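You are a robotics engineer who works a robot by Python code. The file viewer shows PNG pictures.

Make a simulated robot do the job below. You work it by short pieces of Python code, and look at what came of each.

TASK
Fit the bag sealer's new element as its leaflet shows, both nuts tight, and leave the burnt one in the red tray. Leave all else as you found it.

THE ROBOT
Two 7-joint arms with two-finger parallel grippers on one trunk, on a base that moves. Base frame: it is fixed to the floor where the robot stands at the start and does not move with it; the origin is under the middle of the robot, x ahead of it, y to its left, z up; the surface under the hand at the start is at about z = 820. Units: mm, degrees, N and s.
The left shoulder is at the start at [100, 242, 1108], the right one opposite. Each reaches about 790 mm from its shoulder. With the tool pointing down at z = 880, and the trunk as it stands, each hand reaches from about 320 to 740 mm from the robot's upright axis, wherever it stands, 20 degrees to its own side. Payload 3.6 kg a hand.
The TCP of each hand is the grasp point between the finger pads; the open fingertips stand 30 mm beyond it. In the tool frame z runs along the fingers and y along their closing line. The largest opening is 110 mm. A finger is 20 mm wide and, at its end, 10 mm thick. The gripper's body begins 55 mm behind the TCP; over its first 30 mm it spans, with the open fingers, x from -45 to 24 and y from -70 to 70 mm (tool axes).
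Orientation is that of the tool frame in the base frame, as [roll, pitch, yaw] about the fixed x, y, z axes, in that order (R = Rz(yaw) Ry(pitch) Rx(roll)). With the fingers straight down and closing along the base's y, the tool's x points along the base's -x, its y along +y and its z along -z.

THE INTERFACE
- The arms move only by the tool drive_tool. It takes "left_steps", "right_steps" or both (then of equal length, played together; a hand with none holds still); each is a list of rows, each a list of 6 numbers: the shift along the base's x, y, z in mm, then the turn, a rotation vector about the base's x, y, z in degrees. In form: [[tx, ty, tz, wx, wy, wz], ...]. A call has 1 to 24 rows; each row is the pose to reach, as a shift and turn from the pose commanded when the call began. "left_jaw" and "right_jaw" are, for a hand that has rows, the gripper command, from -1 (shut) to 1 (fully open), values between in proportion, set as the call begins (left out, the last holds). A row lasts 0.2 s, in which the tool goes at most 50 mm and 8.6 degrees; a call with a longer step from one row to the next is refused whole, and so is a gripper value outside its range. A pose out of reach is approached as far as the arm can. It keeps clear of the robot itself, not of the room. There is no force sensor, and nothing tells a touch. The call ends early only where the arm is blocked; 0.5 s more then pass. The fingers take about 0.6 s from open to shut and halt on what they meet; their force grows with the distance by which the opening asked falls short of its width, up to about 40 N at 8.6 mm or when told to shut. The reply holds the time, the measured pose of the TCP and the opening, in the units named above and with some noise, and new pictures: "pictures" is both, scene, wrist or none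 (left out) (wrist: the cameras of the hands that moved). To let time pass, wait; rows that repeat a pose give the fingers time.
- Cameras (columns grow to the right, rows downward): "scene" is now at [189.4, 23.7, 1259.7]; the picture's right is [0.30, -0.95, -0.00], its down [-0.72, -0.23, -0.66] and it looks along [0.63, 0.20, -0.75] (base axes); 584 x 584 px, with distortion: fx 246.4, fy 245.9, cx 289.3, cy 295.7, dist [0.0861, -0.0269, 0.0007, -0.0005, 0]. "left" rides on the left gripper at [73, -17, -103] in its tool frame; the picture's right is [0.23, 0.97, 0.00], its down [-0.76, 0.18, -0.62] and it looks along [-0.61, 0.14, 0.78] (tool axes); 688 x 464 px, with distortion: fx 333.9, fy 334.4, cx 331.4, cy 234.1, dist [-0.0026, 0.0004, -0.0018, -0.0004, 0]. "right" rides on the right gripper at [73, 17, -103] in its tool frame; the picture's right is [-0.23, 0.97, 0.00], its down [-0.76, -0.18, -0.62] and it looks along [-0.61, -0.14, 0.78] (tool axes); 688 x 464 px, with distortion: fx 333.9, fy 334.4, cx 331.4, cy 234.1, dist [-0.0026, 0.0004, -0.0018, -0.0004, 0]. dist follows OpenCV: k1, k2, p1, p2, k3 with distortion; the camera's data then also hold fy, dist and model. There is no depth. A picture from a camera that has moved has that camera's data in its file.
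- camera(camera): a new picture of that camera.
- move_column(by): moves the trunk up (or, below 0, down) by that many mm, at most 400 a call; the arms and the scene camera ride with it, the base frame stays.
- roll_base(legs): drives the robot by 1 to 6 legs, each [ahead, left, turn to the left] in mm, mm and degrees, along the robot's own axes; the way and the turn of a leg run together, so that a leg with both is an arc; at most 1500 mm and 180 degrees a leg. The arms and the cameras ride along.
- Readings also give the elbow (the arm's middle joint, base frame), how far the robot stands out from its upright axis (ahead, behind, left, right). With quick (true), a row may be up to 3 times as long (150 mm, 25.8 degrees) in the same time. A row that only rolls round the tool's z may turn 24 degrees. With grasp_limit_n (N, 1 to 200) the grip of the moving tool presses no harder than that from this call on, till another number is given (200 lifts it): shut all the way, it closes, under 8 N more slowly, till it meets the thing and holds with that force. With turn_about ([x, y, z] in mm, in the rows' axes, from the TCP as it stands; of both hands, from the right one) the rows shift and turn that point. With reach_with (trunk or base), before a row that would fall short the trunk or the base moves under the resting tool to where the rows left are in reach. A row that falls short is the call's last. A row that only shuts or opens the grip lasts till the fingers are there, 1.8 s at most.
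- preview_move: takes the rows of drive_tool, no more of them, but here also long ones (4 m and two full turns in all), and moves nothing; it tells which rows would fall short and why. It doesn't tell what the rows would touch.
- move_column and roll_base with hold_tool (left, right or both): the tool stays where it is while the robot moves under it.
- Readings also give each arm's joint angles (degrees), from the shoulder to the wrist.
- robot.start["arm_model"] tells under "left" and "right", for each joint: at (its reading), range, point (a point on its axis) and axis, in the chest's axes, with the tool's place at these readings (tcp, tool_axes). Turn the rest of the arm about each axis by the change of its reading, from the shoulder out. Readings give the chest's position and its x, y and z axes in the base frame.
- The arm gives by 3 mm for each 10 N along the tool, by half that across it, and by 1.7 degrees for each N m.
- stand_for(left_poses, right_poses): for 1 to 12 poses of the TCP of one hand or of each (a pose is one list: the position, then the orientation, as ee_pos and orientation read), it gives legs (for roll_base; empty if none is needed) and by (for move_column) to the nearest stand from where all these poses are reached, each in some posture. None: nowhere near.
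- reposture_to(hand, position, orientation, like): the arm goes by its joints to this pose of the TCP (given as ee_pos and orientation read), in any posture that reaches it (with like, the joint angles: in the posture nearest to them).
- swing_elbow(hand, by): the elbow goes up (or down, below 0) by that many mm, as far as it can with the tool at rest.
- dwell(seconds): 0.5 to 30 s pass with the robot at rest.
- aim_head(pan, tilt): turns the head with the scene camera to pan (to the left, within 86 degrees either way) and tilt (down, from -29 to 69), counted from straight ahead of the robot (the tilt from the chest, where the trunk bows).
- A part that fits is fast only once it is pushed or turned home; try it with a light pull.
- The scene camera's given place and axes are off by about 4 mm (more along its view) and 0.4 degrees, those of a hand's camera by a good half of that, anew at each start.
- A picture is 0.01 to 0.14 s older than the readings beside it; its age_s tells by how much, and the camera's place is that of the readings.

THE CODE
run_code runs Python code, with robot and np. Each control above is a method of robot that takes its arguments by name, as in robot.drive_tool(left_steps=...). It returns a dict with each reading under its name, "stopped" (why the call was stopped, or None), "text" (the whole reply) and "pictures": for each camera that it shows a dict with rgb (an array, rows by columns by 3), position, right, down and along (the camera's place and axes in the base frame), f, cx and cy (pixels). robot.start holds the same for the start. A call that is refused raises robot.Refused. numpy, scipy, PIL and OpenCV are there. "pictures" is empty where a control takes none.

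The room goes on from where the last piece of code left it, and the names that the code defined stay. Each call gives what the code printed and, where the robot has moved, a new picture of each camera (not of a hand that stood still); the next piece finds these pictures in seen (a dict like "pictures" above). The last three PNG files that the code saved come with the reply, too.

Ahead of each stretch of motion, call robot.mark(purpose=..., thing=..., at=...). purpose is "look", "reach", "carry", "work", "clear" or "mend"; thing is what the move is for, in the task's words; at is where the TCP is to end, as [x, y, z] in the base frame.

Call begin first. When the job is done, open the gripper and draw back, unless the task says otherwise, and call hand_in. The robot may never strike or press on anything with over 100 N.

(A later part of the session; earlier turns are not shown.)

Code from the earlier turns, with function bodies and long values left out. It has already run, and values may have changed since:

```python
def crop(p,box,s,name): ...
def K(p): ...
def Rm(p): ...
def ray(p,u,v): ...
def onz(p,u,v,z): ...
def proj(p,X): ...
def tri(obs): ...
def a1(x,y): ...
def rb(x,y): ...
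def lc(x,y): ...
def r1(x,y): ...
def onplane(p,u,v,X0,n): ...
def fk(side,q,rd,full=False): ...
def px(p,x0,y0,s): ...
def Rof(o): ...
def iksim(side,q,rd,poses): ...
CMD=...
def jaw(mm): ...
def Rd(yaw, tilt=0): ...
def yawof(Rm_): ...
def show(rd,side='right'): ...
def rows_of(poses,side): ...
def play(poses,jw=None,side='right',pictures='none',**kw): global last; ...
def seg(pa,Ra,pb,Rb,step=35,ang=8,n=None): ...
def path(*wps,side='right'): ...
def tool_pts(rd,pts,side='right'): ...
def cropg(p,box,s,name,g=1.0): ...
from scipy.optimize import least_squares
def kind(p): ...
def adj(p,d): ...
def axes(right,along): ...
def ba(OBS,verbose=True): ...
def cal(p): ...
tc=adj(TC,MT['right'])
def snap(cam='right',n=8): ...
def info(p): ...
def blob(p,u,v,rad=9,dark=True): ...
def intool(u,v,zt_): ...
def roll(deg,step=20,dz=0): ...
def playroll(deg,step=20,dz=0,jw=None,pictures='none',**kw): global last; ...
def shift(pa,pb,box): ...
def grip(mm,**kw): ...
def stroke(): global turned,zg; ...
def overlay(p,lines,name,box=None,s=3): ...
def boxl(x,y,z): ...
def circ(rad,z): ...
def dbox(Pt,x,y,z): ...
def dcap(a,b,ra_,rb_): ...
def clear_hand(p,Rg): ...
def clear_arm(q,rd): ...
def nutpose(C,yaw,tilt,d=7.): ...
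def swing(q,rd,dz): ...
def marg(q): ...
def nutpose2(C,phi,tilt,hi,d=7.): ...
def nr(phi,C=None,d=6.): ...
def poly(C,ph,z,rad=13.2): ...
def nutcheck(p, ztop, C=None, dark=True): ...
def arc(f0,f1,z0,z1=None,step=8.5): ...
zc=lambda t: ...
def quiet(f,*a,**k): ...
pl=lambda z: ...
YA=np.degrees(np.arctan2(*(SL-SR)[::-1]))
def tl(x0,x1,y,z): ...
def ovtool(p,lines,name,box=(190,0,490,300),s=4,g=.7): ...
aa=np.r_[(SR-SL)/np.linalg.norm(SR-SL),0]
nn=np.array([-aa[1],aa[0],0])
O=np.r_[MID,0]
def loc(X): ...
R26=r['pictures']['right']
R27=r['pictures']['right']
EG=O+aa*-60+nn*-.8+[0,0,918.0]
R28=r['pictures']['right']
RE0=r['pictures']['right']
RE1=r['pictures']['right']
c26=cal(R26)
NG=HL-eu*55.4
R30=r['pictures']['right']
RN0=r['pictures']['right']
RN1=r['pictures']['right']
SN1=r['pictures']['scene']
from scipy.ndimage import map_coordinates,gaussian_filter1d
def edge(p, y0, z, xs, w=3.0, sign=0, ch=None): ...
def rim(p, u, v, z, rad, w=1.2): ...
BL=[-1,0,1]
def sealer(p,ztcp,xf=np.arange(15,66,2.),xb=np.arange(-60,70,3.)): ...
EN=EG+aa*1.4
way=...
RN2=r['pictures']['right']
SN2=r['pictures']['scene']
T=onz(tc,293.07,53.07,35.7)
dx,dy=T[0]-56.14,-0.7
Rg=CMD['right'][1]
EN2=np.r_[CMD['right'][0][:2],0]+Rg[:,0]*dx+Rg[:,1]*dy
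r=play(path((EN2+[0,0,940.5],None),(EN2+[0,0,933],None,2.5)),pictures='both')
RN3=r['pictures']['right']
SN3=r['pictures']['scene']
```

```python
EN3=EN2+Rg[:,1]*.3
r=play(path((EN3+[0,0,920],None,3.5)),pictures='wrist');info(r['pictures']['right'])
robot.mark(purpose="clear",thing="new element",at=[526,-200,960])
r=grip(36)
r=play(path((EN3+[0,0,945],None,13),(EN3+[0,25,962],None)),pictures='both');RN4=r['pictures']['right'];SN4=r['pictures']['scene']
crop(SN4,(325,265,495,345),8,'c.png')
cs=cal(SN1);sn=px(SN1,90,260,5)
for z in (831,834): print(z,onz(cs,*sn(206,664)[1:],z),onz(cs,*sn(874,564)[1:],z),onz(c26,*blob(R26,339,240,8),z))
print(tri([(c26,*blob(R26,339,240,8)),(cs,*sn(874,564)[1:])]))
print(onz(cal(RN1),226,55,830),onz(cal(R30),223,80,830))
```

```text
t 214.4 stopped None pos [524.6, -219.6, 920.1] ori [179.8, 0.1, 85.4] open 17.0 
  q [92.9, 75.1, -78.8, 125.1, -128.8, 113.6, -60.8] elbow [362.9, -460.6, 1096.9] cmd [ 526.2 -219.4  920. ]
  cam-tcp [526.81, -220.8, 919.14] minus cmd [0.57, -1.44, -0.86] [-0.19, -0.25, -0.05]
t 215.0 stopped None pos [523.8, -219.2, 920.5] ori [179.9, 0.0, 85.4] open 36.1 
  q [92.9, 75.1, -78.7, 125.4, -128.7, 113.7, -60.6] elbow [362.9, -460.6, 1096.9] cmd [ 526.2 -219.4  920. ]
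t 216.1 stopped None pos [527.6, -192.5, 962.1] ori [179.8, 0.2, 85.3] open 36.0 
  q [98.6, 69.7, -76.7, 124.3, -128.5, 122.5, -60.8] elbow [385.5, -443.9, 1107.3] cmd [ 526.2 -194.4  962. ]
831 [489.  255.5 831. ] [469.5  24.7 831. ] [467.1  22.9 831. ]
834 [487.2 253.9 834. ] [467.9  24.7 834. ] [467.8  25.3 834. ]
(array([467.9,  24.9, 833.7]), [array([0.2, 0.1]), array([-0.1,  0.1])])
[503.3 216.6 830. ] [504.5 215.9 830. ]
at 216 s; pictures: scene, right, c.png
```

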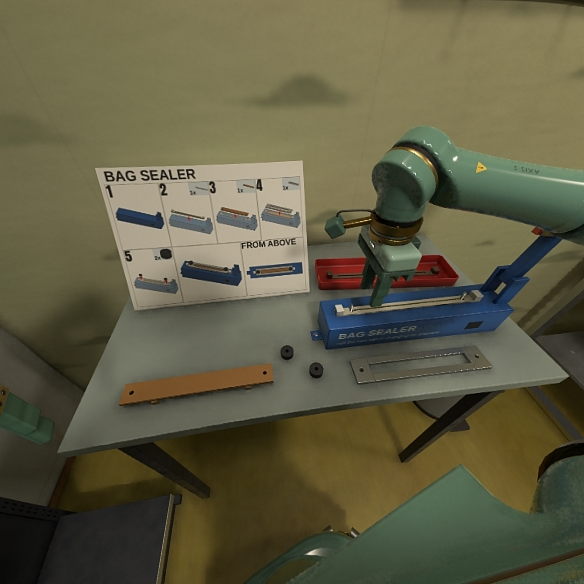

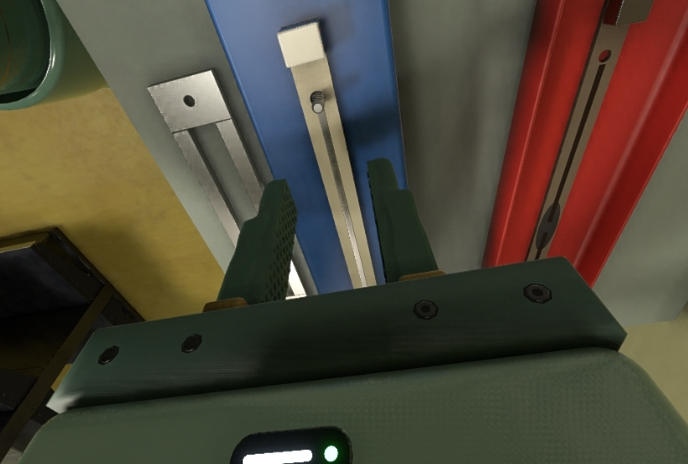

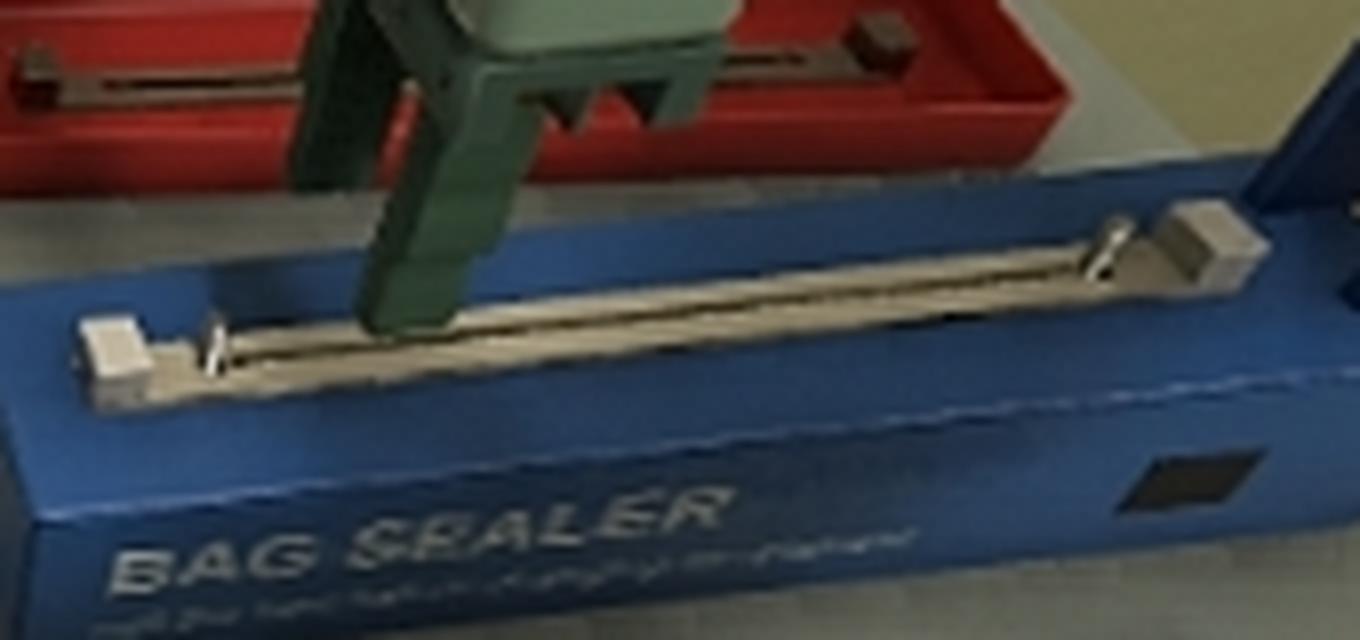

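```python
CH=np.array([487.2,254.6]);cu=CH-[467.9,24.9];cu/=np.linalg.norm(cu);YC=np.degrees(np.arctan2(cu[1],cu[0]));CG2=CH-cu*62
robot.mark(purpose="reach",thing="cover",at=[CG2[0],CG2[1],858.7])
way=path(([500,20,955],Rd(YC),42),([485,170,915],None,40),(np.r_[CG2,885],None,22))
print(robot.preview_move(right_steps=rows_of(way,'right'))['text'],len(way),YC,CG2)
r=play(way,jw=54,pictures='both');R31=r['pictures']['right'];info(R31)
zz=885-833.5
print(edge(R31,-18,zz,np.arange(12,70,2.),3,-1,BL if 0 else [-1,0,1]),edge(R31,18,zz,np.arange(-40,70,3.),3,1,[-1,0,1]))
ovtool(R31,[(tl(75,-100,y,zz),(255,0,0)) for y in (-18,18)]+[(circ(3.8,zz)+[62,0,0],(255,0,0)),(np.array([[10,-30,zz+4],[10,30,zz+4]]),(0,255,0))],'a.png')
```

```text
every row is in reach 12 85.19713866591461 [482.  192.8]
t 218.8 stopped None pos [480.0, 193.9, 885.3] ori [179.9, 0.2, 85.2] open 54.2 
  q [92.8, -1.4, -84.4, 85.1, -139.8, 116.9, -26.7] elbow [489.2, -95.8, 1055.7] cmd [482.  192.8 885. ]
  cam-tcp [479.92, 192.29, 885.46] minus cmd [-2.09, -0.53, 0.46] [-0.17, -0.12, -0.02]
(-16.91, -0.12, 0.06, 25) (18.88, -0.03, 0.06, 33)
at 219 s; pictures: scene, right, a.png
```

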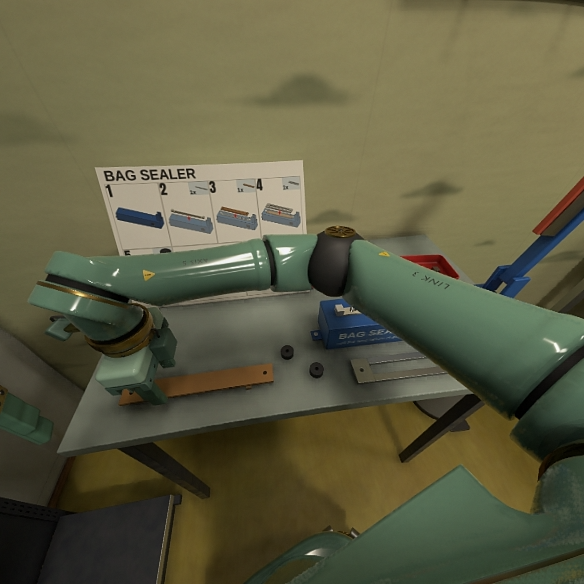

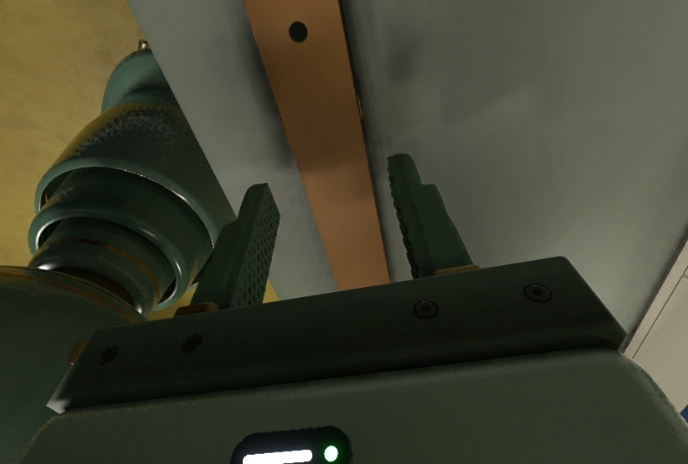

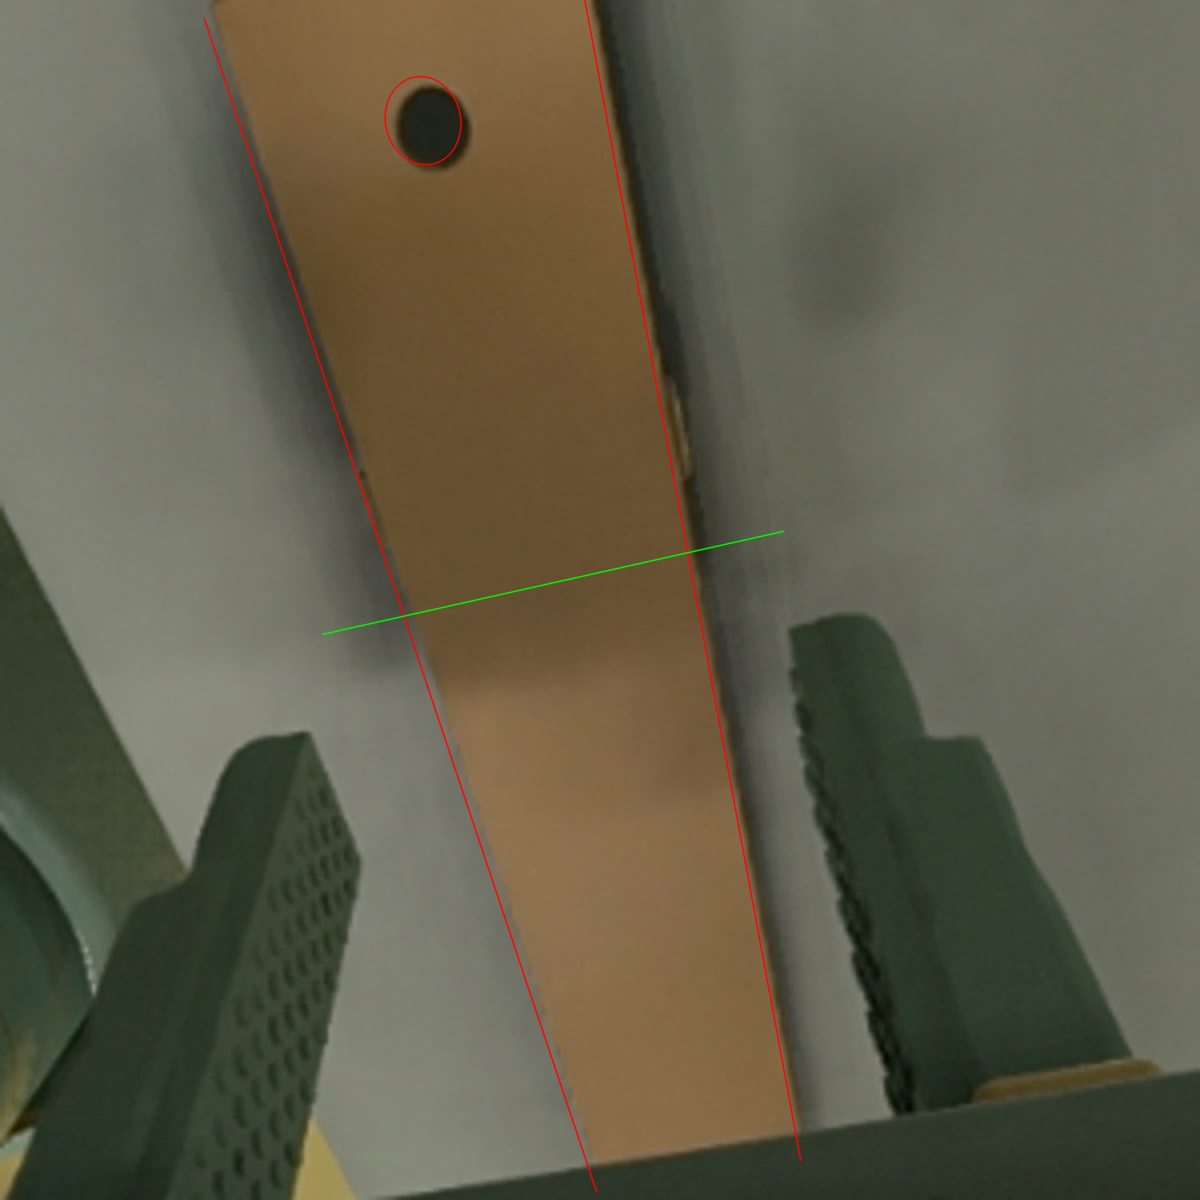

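```python
Rg=CMD['right'][1];G2=np.r_[CG2,0]+Rg[:,1]*1.2
r=play(path((G2+[0,0,867],None,10),(G2+[0,0,858.5],None,5)),pictures='wrist');info(r['pictures']['right'])
robot.mark(purpose="carry",thing="cover",at=list(map(float,O+aa*-54+[0,0,920.5])))
r=grip(0,pictures='wrist',grasp_limit_n=25);RK0=r['pictures']['right'];info(RK0)
r=play(path((G2+[0,0,870],None,6),(G2+[0,-10,910],None,20)),pictures='both');RK1=r['pictures']['right'];SK1=r['pictures']['scene'];info(RK1)
for p in (RK0,RK1):
    u,v=blob(p,*proj(tc,[61.5,0,25])[0],15);print(rim(p,u,v,25,3.6),edge(p,-18,25,np.arange(14,66,2.),3,-1,[-1,0,1]),edge(p,18,25,np.arange(14,70,2.),3,1,[-1,0,1]))
ovtool(RK1,[(tl(70,-60,y,25),(255,0,0)) for y in (-18,18)]+[(circ(3.8,25)+[61.5,0,0],(255,0,0))],'a.png')
crop(SK1,(80,300,320,440),5,'b.png')
```

```text
t 220.1 stopped None pos [482.3, 193.5, 858.0] ori [179.9, 0.1, 85.3] open 54.2 
  q [88.9, -1.2, -84.9, 84.2, -142.8, 115.1, -27.0] elbow [481.5, -98.6, 1036.4] cmd [483.2 192.7 858.5]
  cam-tcp [481.58, 193.01, 857.78] minus cmd [-1.62, 0.29, -0.72] [-0.03, -0.15, 0.06]
t 221.2 stopped None pos [481.6, 193.6, 858.0] ori [179.9, 0.1, 85.3] open 35.5 
  q [89.0, -1.2, -84.8, 84.0, -142.6, 115.1, -27.2] elbow [484.7, -93.5, 1038.9] cmd [483.2 192.7 858.5]
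  cam-tcp [482.57, 191.69, 857.14] minus cmd [-0.63, -1.03, -1.36] [-0.04, -0.03, 0.07]
t 222.7 stopped None pos [482.1, 182.6, 910.5] ori [179.9, 0.0, 85.3] open 35.2 
  q [95.1, 0.8, -82.7, 88.0, -138.8, 119.6, -27.6] elbow [496.2, -105.1, 1071.5] cmd [483.2 182.7 910. ]
  cam-tcp [482.39, 181.62, 909.54] minus cmd [-0.81, -1.09, -0.46] [0.04, -0.02, 0.09]
[61.28, -0.63, 3.76] (-18.77, 0.14, 0.06, 24) (17.56, 0.07, 0.07, 27)
[61.3, -0.65, 3.8] (-18.55, -0.09, 0.05, 26) (17.53, 0.03, 0.06, 28)
at 223 s; pictures: scene, right, a.png, b.png
```

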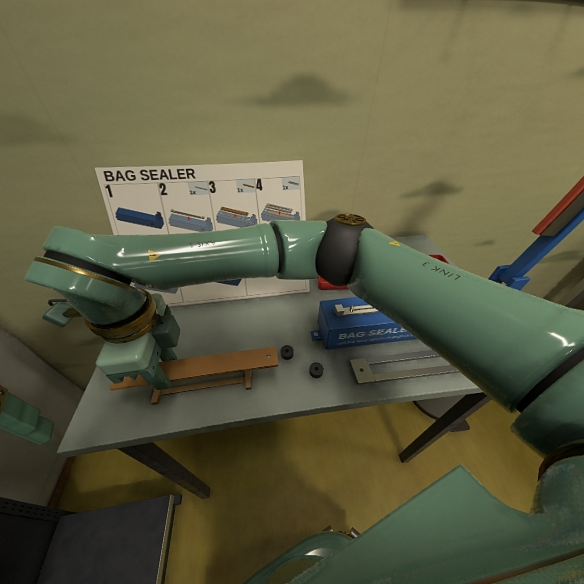

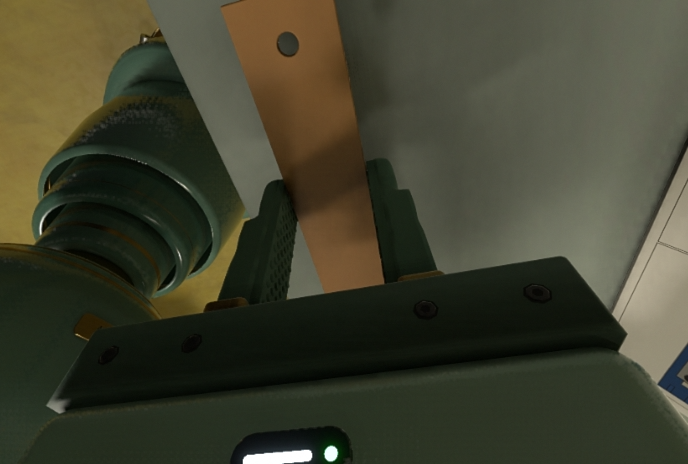

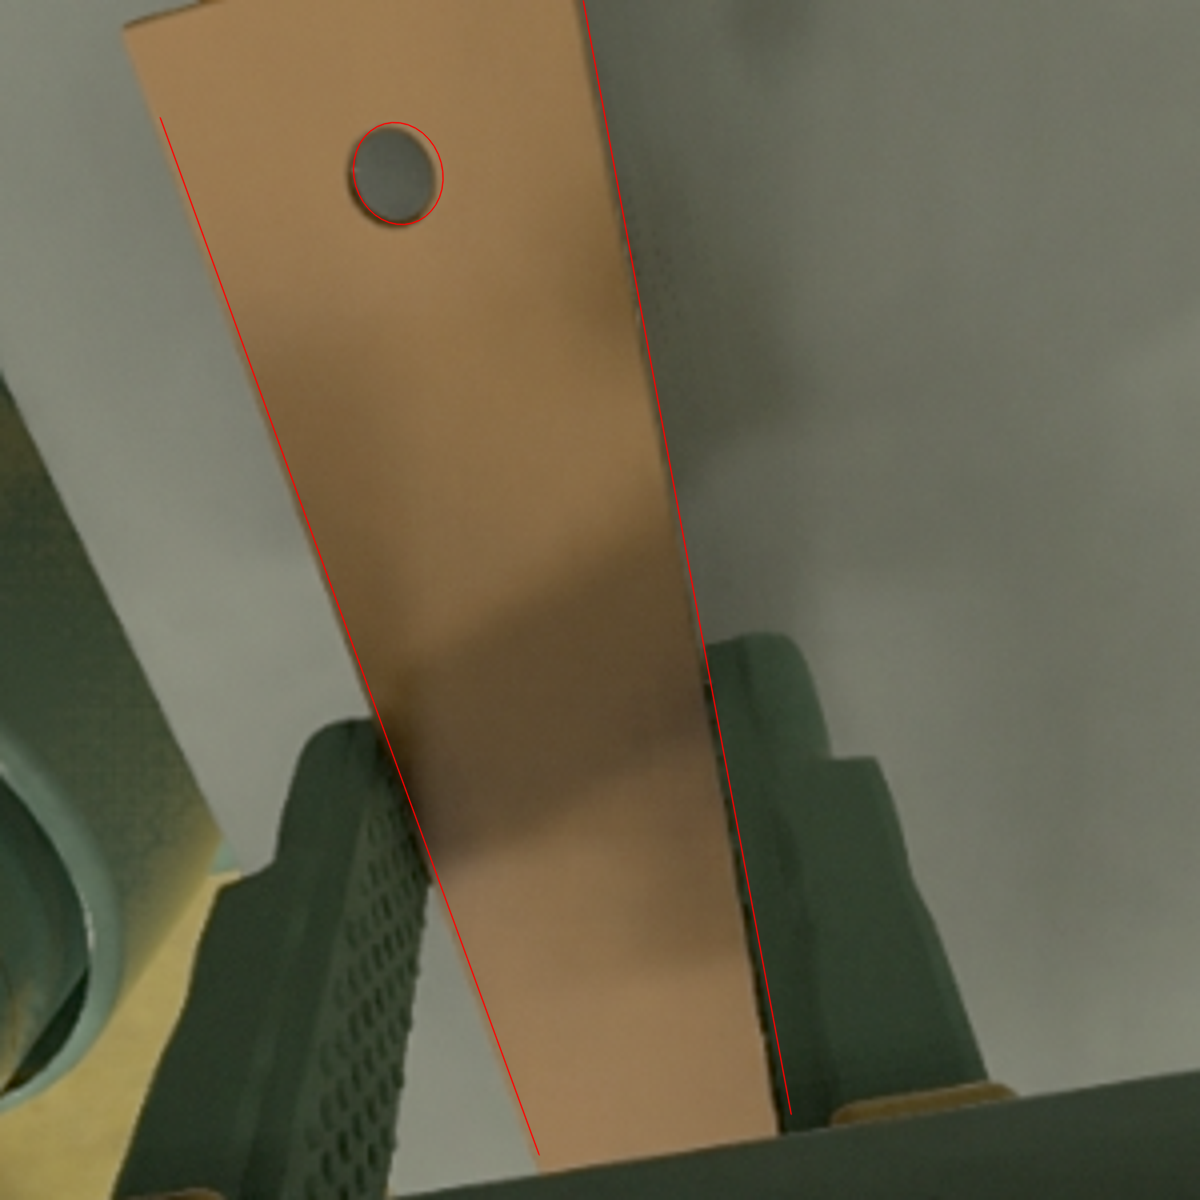

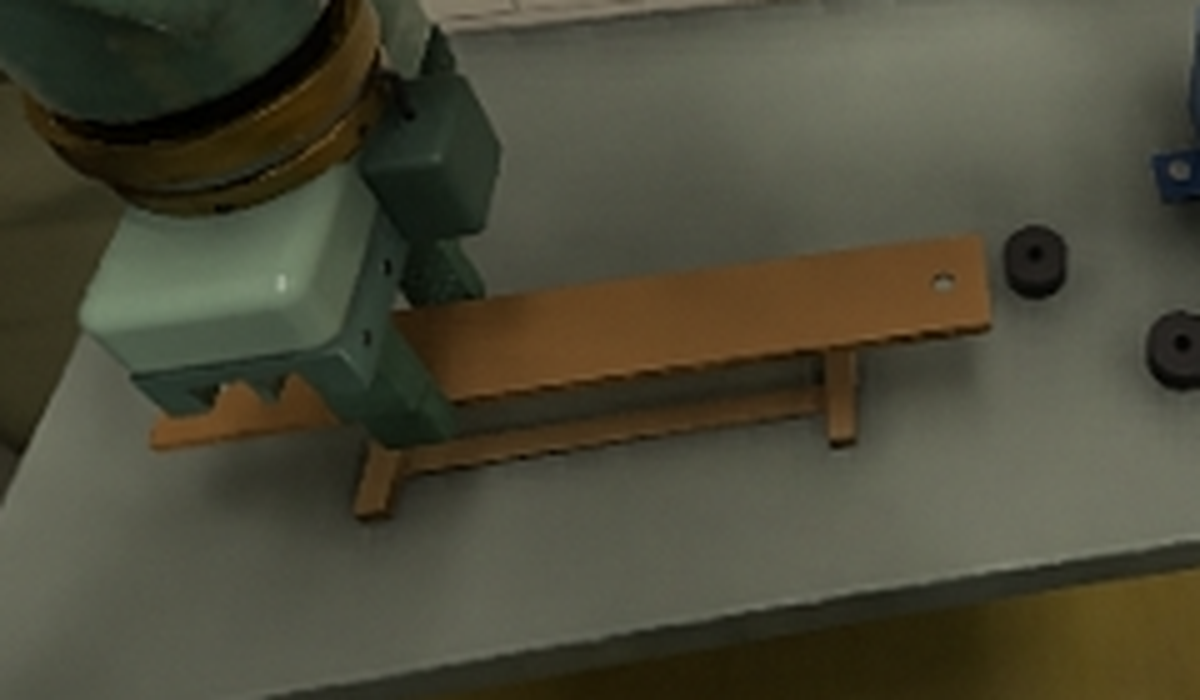

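```python
KN=EN3+aa*5.15+nn*0.0
way=path(([487,130,950],Rd(YA),34),([508,-40,960],None,42),([KN[0]+1,KN[1]+25,953],None,42),([KN[0],KN[1],941.5],None,14))
print(robot.preview_move(right_steps=rows_of(way,'right'))['text'],len(way))
r=play(way,pictures='both');RK2=r['pictures']['right'];SK2=r['pictures']['scene'];info(RK2)
print(sealer(RK2,941.5),edge(RK2,-18,25,np.arange(14,66,2.),3,-1,[-1,0,1]),edge(RK2,18,25,np.arange(14,70,2.),3,1,[-1,0,1]))
cropg(RK2,(260,15,320,75),14,'a.png',.8);crop(SK2,(325,265,495,345),8,'c.png')
```

```text
every row is in reach 13
t 225.8 stopped None pos [521.7, -224.0, 941.7] ori [179.9, 0.1, 85.3] open 35.2 
  q [97.2, 76.2, -79.1, 125.4, -127.3, 117.1, -63.2] elbow [360.6, -462.5, 1104.7] cmd [ 525.8 -224.5  941.5]
  cam-tcp [523.76, -225.46, 941.4] minus cmd [-2.06, -0.98, -0.1] [-0.11, -0.1, -0.03]
('front', (-36.3, -0.0, 0.0, 26), 'back', (41.85, 0.02, 0.08, 34)) (-18.87, 0.23, 0.04, 26) (17.4, 0.19, 0.03, 28)
at 226 s; pictures: scene, right, a.png, c.png
```

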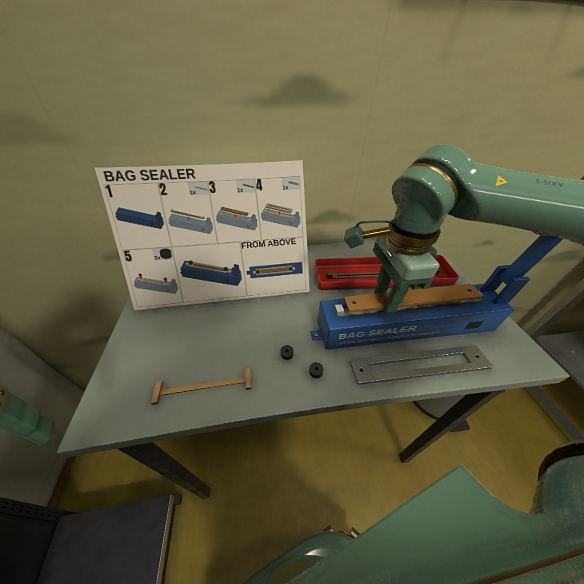

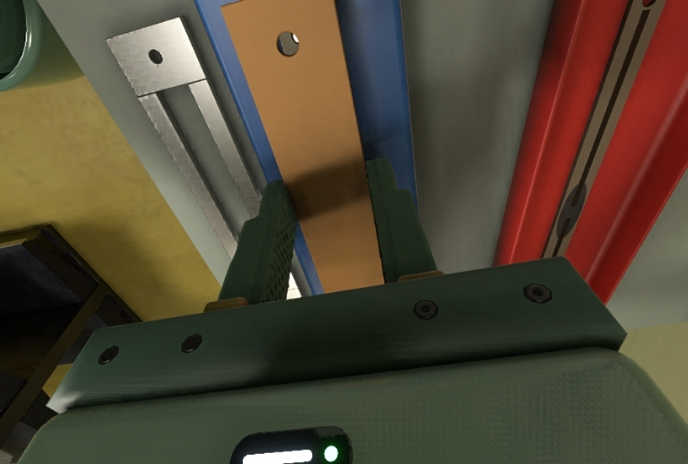

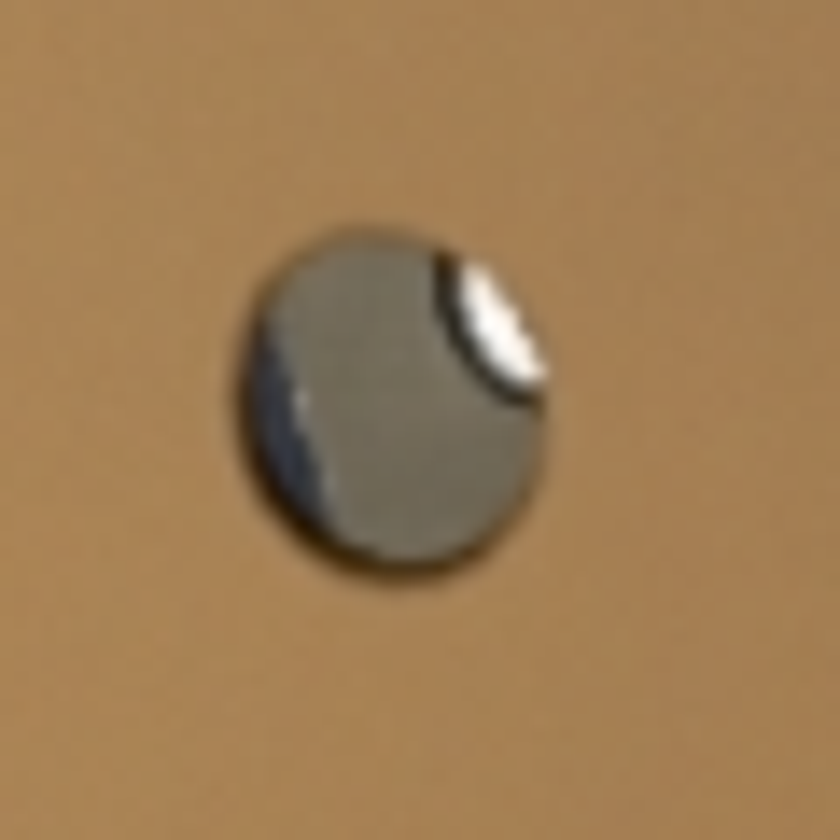

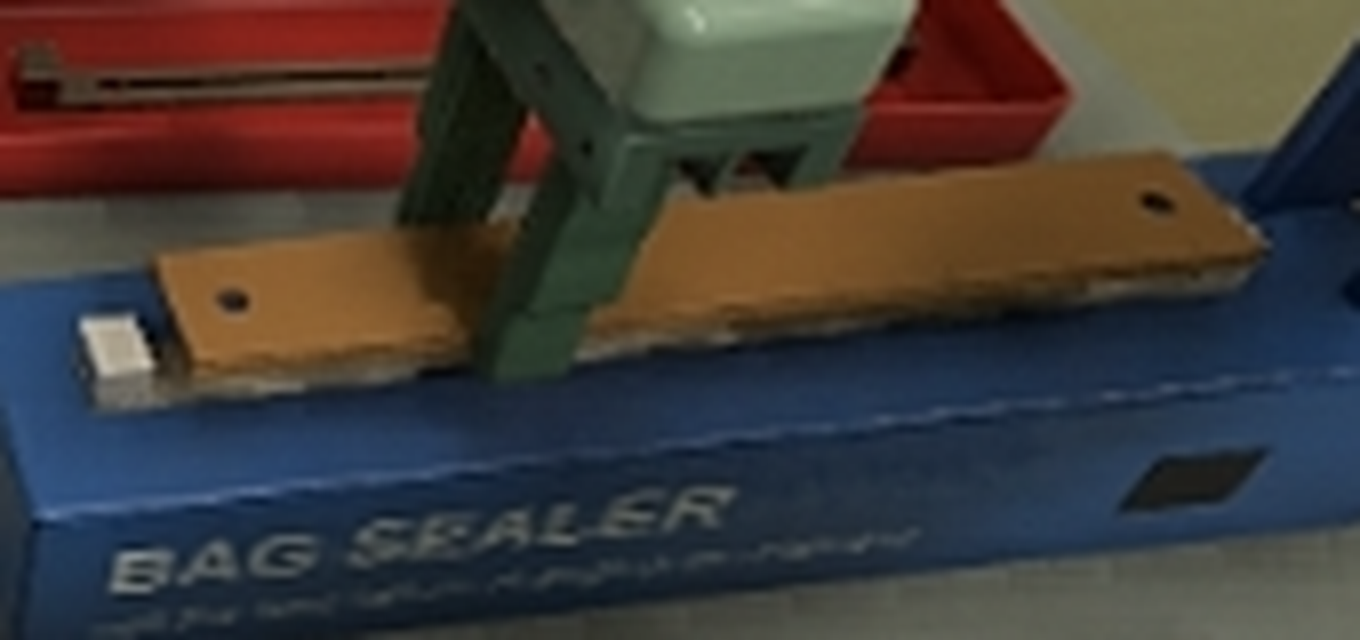

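```python
T=onz(tc,260+545/14-.5,15+290/14-.5,33);print(T)
Rg=CMD['right'][1];KN2=np.r_[CMD['right'][0][:2],0]+Rg[:,0]*(T[0]-61.3)+Rg[:,1]*3.1
r=play([(KN2+[0,0,938.8],Rg)],pictures='both');RK3=r['pictures']['right'];SK3=r['pictures']['scene'];info(RK3)
print(sealer(RK3,938.8),edge(RK3,-18,25,np.arange(14,66,2.),3,-1,[-1,0,1]),edge(RK3,18,25,np.arange(14,70,2.),3,1,[-1,0,1]))
cropg(RK3,(260,15,320,75),14,'a.png',.8)
```

```text
[62.   2.9 33. ]
t 226.3 stopped None pos [525.5, -223.8, 938.2] ori [180.0, 0.0, 85.3] open 35.2 
  q [96.8, 75.7, -79.3, 124.6, -127.5, 116.6, -63.3] elbow [360.9, -461.3, 1104.5] cmd [ 529.  -224.   938.8]
  cam-tcp [528.25, -226.51, 937.35] minus cmd [-0.72, -2.5, -1.45] [-0.05, -0.05, -0.14]
('front', (-39.68, -0.02, 0.02, 26), 'back', (38.51, -0.53, 0.22, 32)) (-18.84, 0.17, 0.03, 26) (17.44, 0.15, 0.04, 28)
at 226 s; pictures: scene, right, a.png
```

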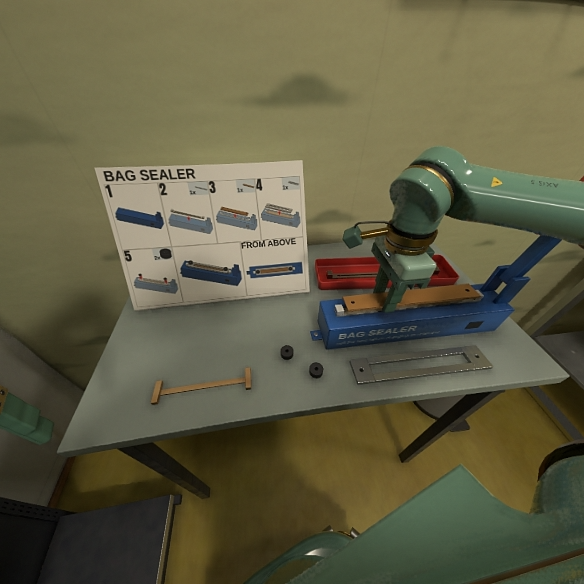

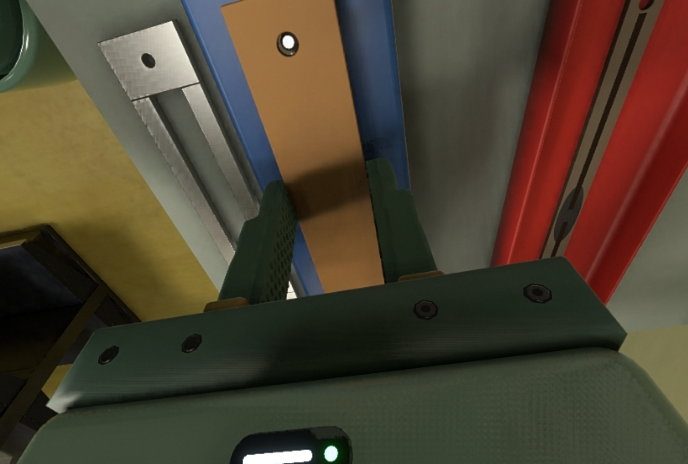

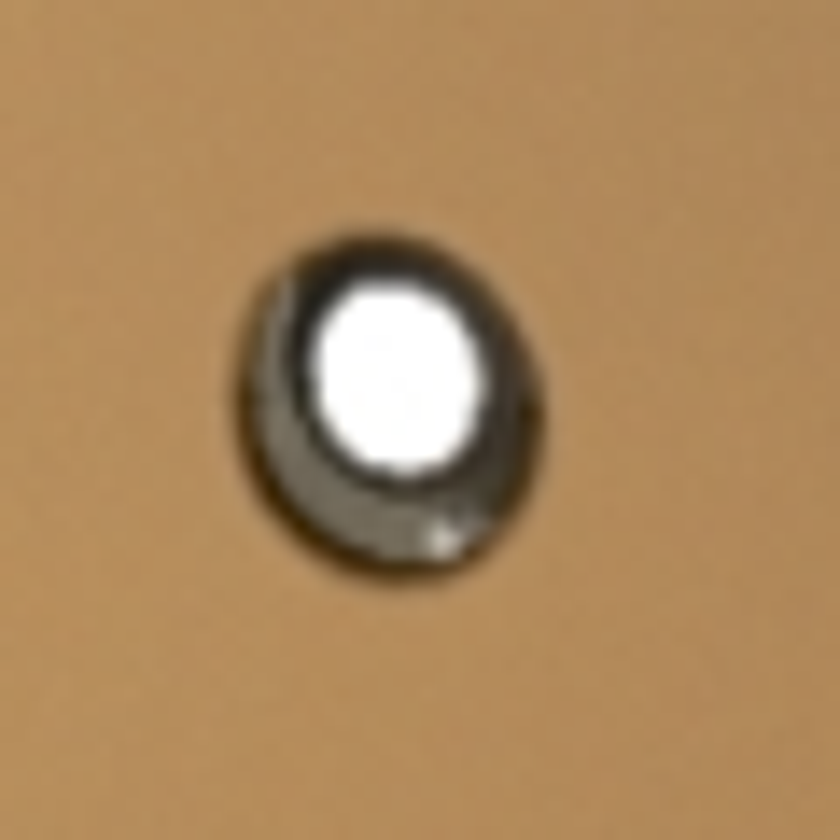

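```python
r=play(path((KN2+[0,0,930],None,2.5)),pictures='both');RK4=r['pictures']['right'];SK4=r['pictures']['scene'];info(RK4)
print(sealer(RK4,930),edge(RK4,-18,25,np.arange(14,66,2.),3,-1,[-1,0,1]),edge(RK4,18,25,np.arange(14,70,2.),3,1,[-1,0,1]))
cropg(RK4,(260,15,320,75),10,'a.png',.8);crop(SK4,(325,265,495,345),8,'c.png')
```

```text
t 227.6 stopped None pos [526.4, -223.9, 929.3] ori [-180.0, 0.0, 85.5] open 35.2 
  q [95.6, 75.6, -79.7, 124.5, -127.8, 115.1, -62.6] elbow [362.5, -462.3, 1099.2] cmd [ 529. -224.  930.]
  cam-tcp [527.78, -224.6, 930.78] minus cmd [-1.19, -0.59, 0.78] [-0.07, -0.03, 0.0]
('front', (-39.95, 0.14, 0.03, 26), 'back', (38.2, -0.86, 0.39, 33)) (-18.86, 0.18, 0.04, 26) (17.44, 0.15, 0.04, 28)
at 228 s; pictures: scene, right, a.png, c.png
```

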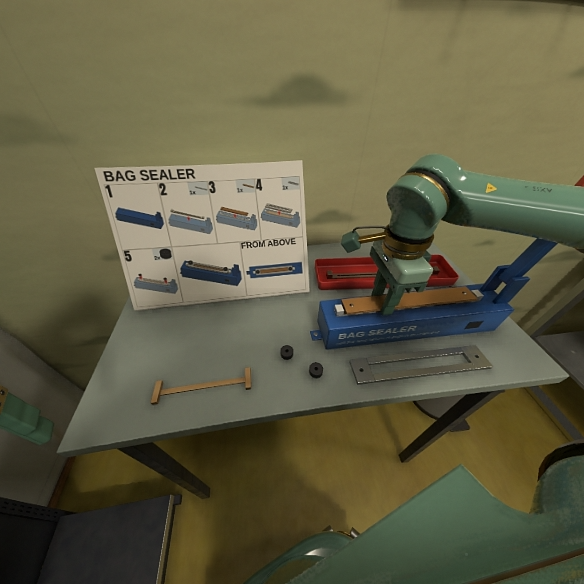

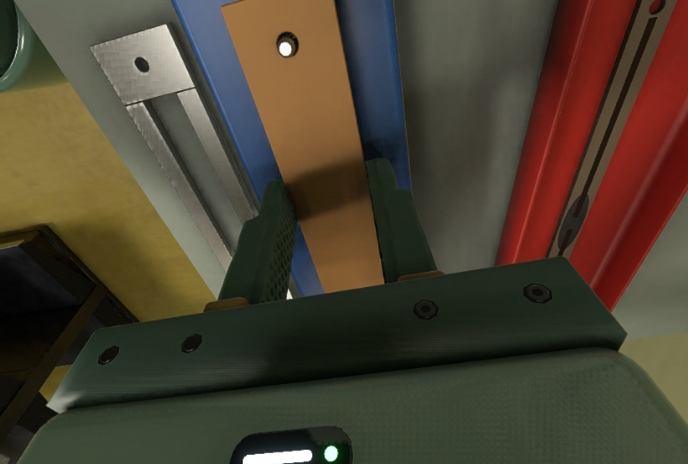

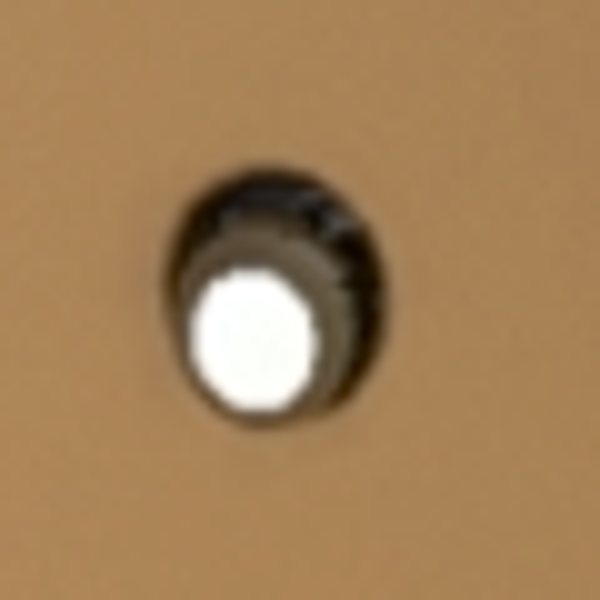

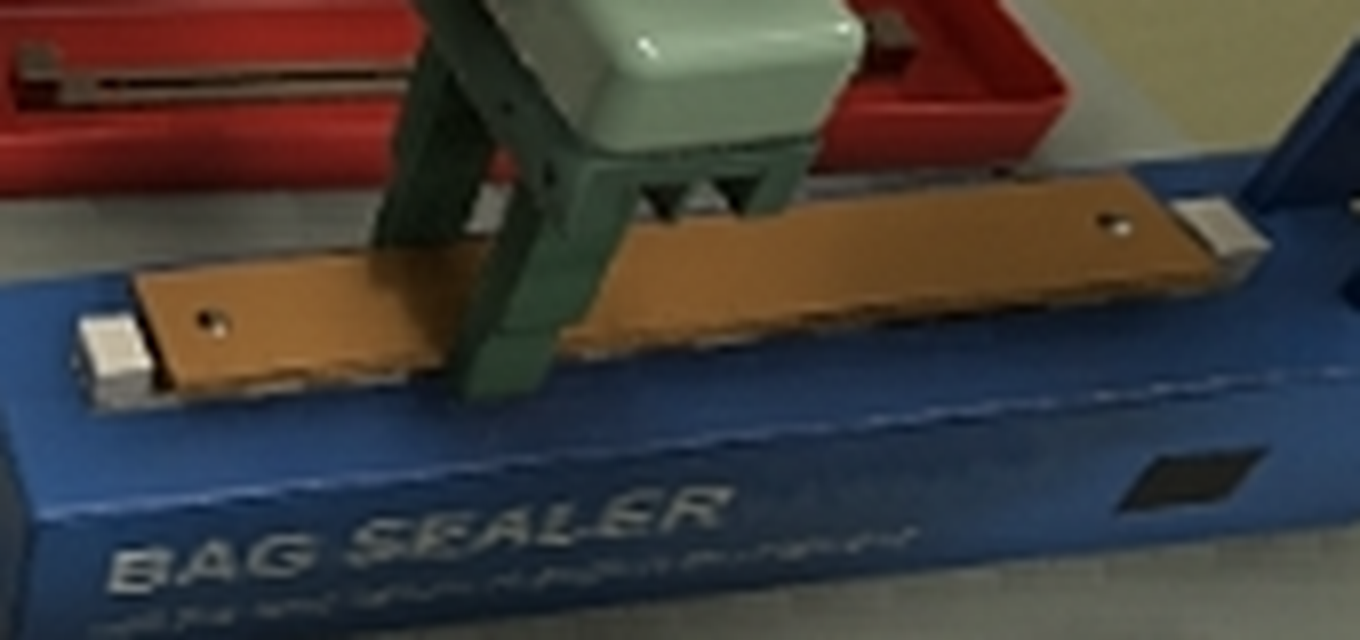

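```python
KN3=KN2-Rg[:,1]*.5
r=play(path((KN3+[0,0,920.3],None,3.3)),pictures='wrist');info(r['pictures']['right'])
robot.mark(purpose="clear",thing="cover",at=[522,-222,945])
r=grip(58)
r=play(path((KN3+[0,0,945],None,13)),pictures='both');RK5=r['pictures']['right'];SK5=r['pictures']['scene']
crop(SK5,(325,265,495,345),8,'c.png')
for p in (RK5,RK4,RN4,RN3):
    c=cal(p);print(onz(c,*blob(p,*proj(c,[437,-156.2,828])[0],12),828))
FH=np.array([436.6,-156.3]);fu=np.array([np.cos(np.radians(85.3)),np.sin(np.radians(85.3))]);FG2=FH-fu*62
way=path(([470,-219,945],None,30),([FG2[0]+2,FG2[1],915],None,25),(np.r_[FG2,875],None,20),(np.r_[FG2,850.5],None,10))
print(robot.preview_move(right_steps=rows_of(way,'right'))['text'],len(way),FG2)
sim=iksim('right',r['right_joint angles'],r,way);print([(int(clear_arm(q,r)),round(q[3],1)) for q,e in sim])
```

```text
t 228.5 stopped None pos [527.2, -223.4, 919.9] ori [180.0, 0.2, 85.3] open 35.2 
  q [94.2, 75.5, -80.0, 124.6, -128.2, 113.4, -61.5] elbow [359.0, -459.6, 1097.9] cmd [ 528.5 -224.   920.3]
  cam-tcp [527.44, -224.43, 919.93] minus cmd [-1.03, -0.47, -0.37] [-0.18, 0.02, -0.12]
t 229.2 stopped None pos [526.9, -223.0, 919.4] ori [-179.9, 0.1, 85.4] open 58.3 
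  q [94.2, 75.4, -80.0, 124.6, -128.2, 113.4, -61.5] elbow [362.6, -461.2, 1097.5] cmd [ 528.5 -224.   920.3]
t 230.0 stopped None pos [527.3, -223.8, 943.6] ori [179.8, 0.1, 85.3] open 58.3 
  q [97.5, 75.5, -78.7, 124.5, -127.6, 118.1, -64.0] elbow [361.7, -462.6, 1105.0] cmd [ 528.5 -224.   945. ]
[ 438.  -155.8  828. ]
[ 437.8 -156.4  828. ]
[ 437.7 -156.6  828. ]
[ 438.  -155.6  828. ]
right hand would fall short: row 4, 5, 6, 7 (row 4: joint 4 at its end (1 is at the shoulder); short by 7.0 mm and 0.0 degrees; another posture of the arm reaches the last pose; with reach_with the robot looks for a place from which the rows are in reach) 10 [ 431.5 -218.1]
[(68, np.float64(130.2)), (83, np.float64(136.6)), (93, np.float64(140.7)), (103, np.float64(144.6)), (103, np.float64(144.6)), (103, np.float64(144.4)), (102, np.float64(144.2)), (102, np.float64(143.8)), (101, np.float64(143.4)), (101, np.float64(143.0))]
at 230 s; pictures: scene, right, c.png
```

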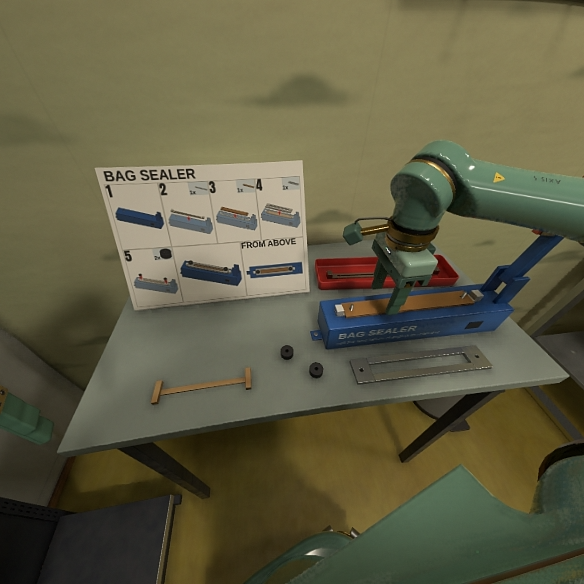

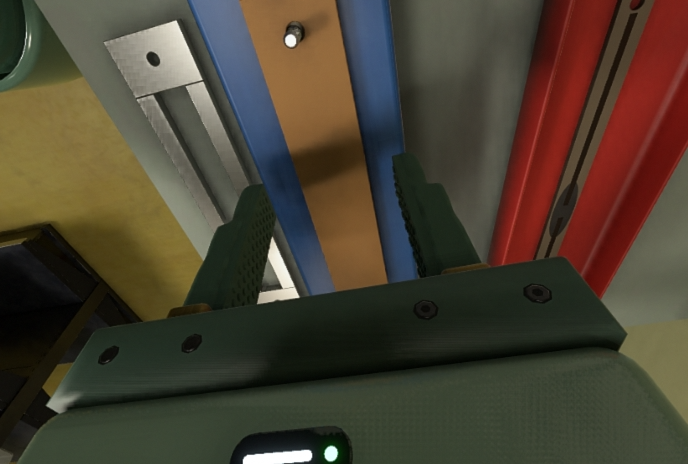

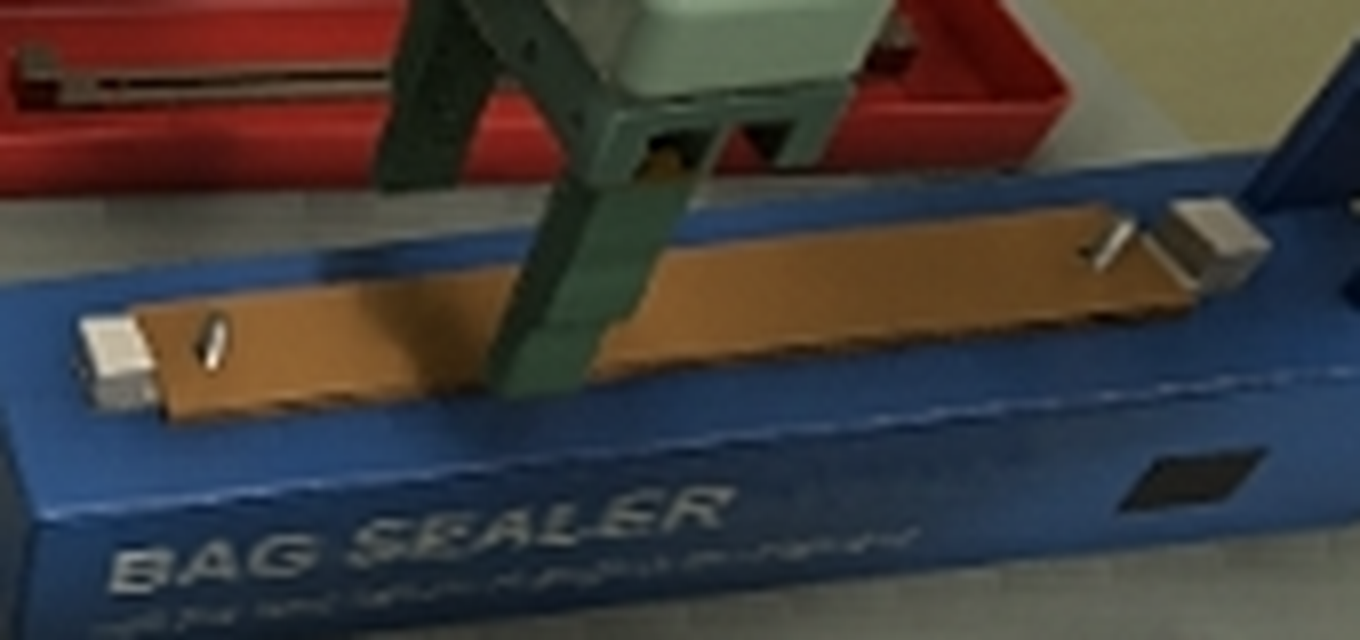

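```python
FH=np.array([437.8,-156.1]);FG2=FH-fu*64;print(FG2)
for xm in (436,438,440,442):
    way=path(([475,-221,945],None,30),([xm+3,FG2[1],930],None,30),([xm,FG2[1],912],None,25),([xm-1,FG2[1],885],None,15),([FG2[0]+1.5,FG2[1],862],None,12),([FG2[0]+.8,FG2[1],850.5],None,6))
    print(xm,robot.preview_move(right_steps=rows_of(way,'right'))['text'],len(way))
print(loc(np.r_[FG2,0]))
```

```text
[ 432.6 -219.9]
436 right hand would fall short: row 5, 6 (row 5: joint 4 at its end (1 is at the shoulder); short by 10.0 mm and 0.0 degrees; another posture of the arm reaches the last pose; with reach_with the robot looks for a place from which the rows are in reach) 11
438 every row is in reach 11
440 every row is in reach 11
442 every row is in reach 12
[-51.  -94.5   0. ]
at 230 s; pictures: scene
```

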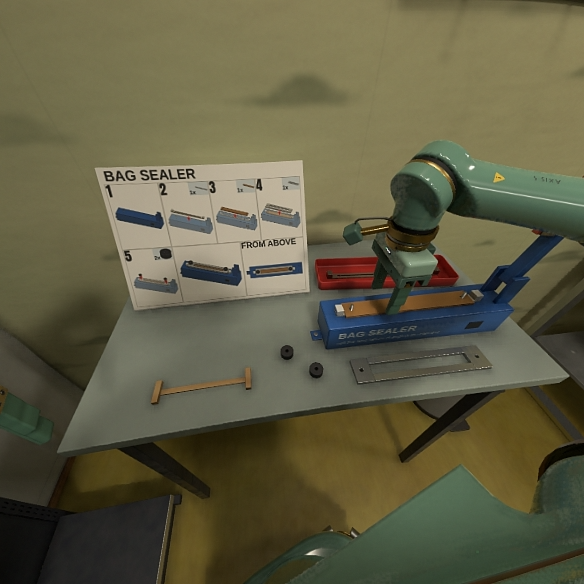

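```python
xm=439
robot.mark(purpose="reach",thing="frame",at=[FG2[0],FG2[1],850.5])
way=path(([475,-221,945],None,30),([xm+2,FG2[1],932],None,30),([xm,FG2[1],912],None,25),([xm-1,FG2[1],885],None,15),([FG2[0]+2,FG2[1],865],None,12))
print(robot.preview_move(right_steps=rows_of(way,'right'))['text'])
r=play(way,jw=56,pictures='both');R32=r['pictures']['right'];info(R32)
zz=865-828
ovtool(R32,[(tl(75,-80,y,zz),(255,0,0)) for y in (-23.5,-11,11,23.5)]+[(circ(3.8,zz)+[64,0,0],(255,0,0))],'a.png',box=(170,0,490,300))
u,v=blob(R32,*proj(tc,[64,-1,zz])[0],15);print(rim(R32,u,v,zz,3.8))
```

```text
every row is in reach
t 232.1 stopped None pos [431.6, -219.3, 864.4] ori [180.0, 0.2, 85.5] open 55.7 
  q [83.0, 84.0, -83.2, 143.7, -133.2, 101.5, -44.4] elbow [322.9, -480.7, 1091.3] cmd [ 434.6 -219.9  865. ]
  cam-tcp [433.93, -219.8, 864.46] minus cmd [-0.62, 0.08, -0.54] [-0.12, 0.03, 0.05]
[63.49, -2.03, 3.92]
at 232 s; pictures: scene, right, a.png
```

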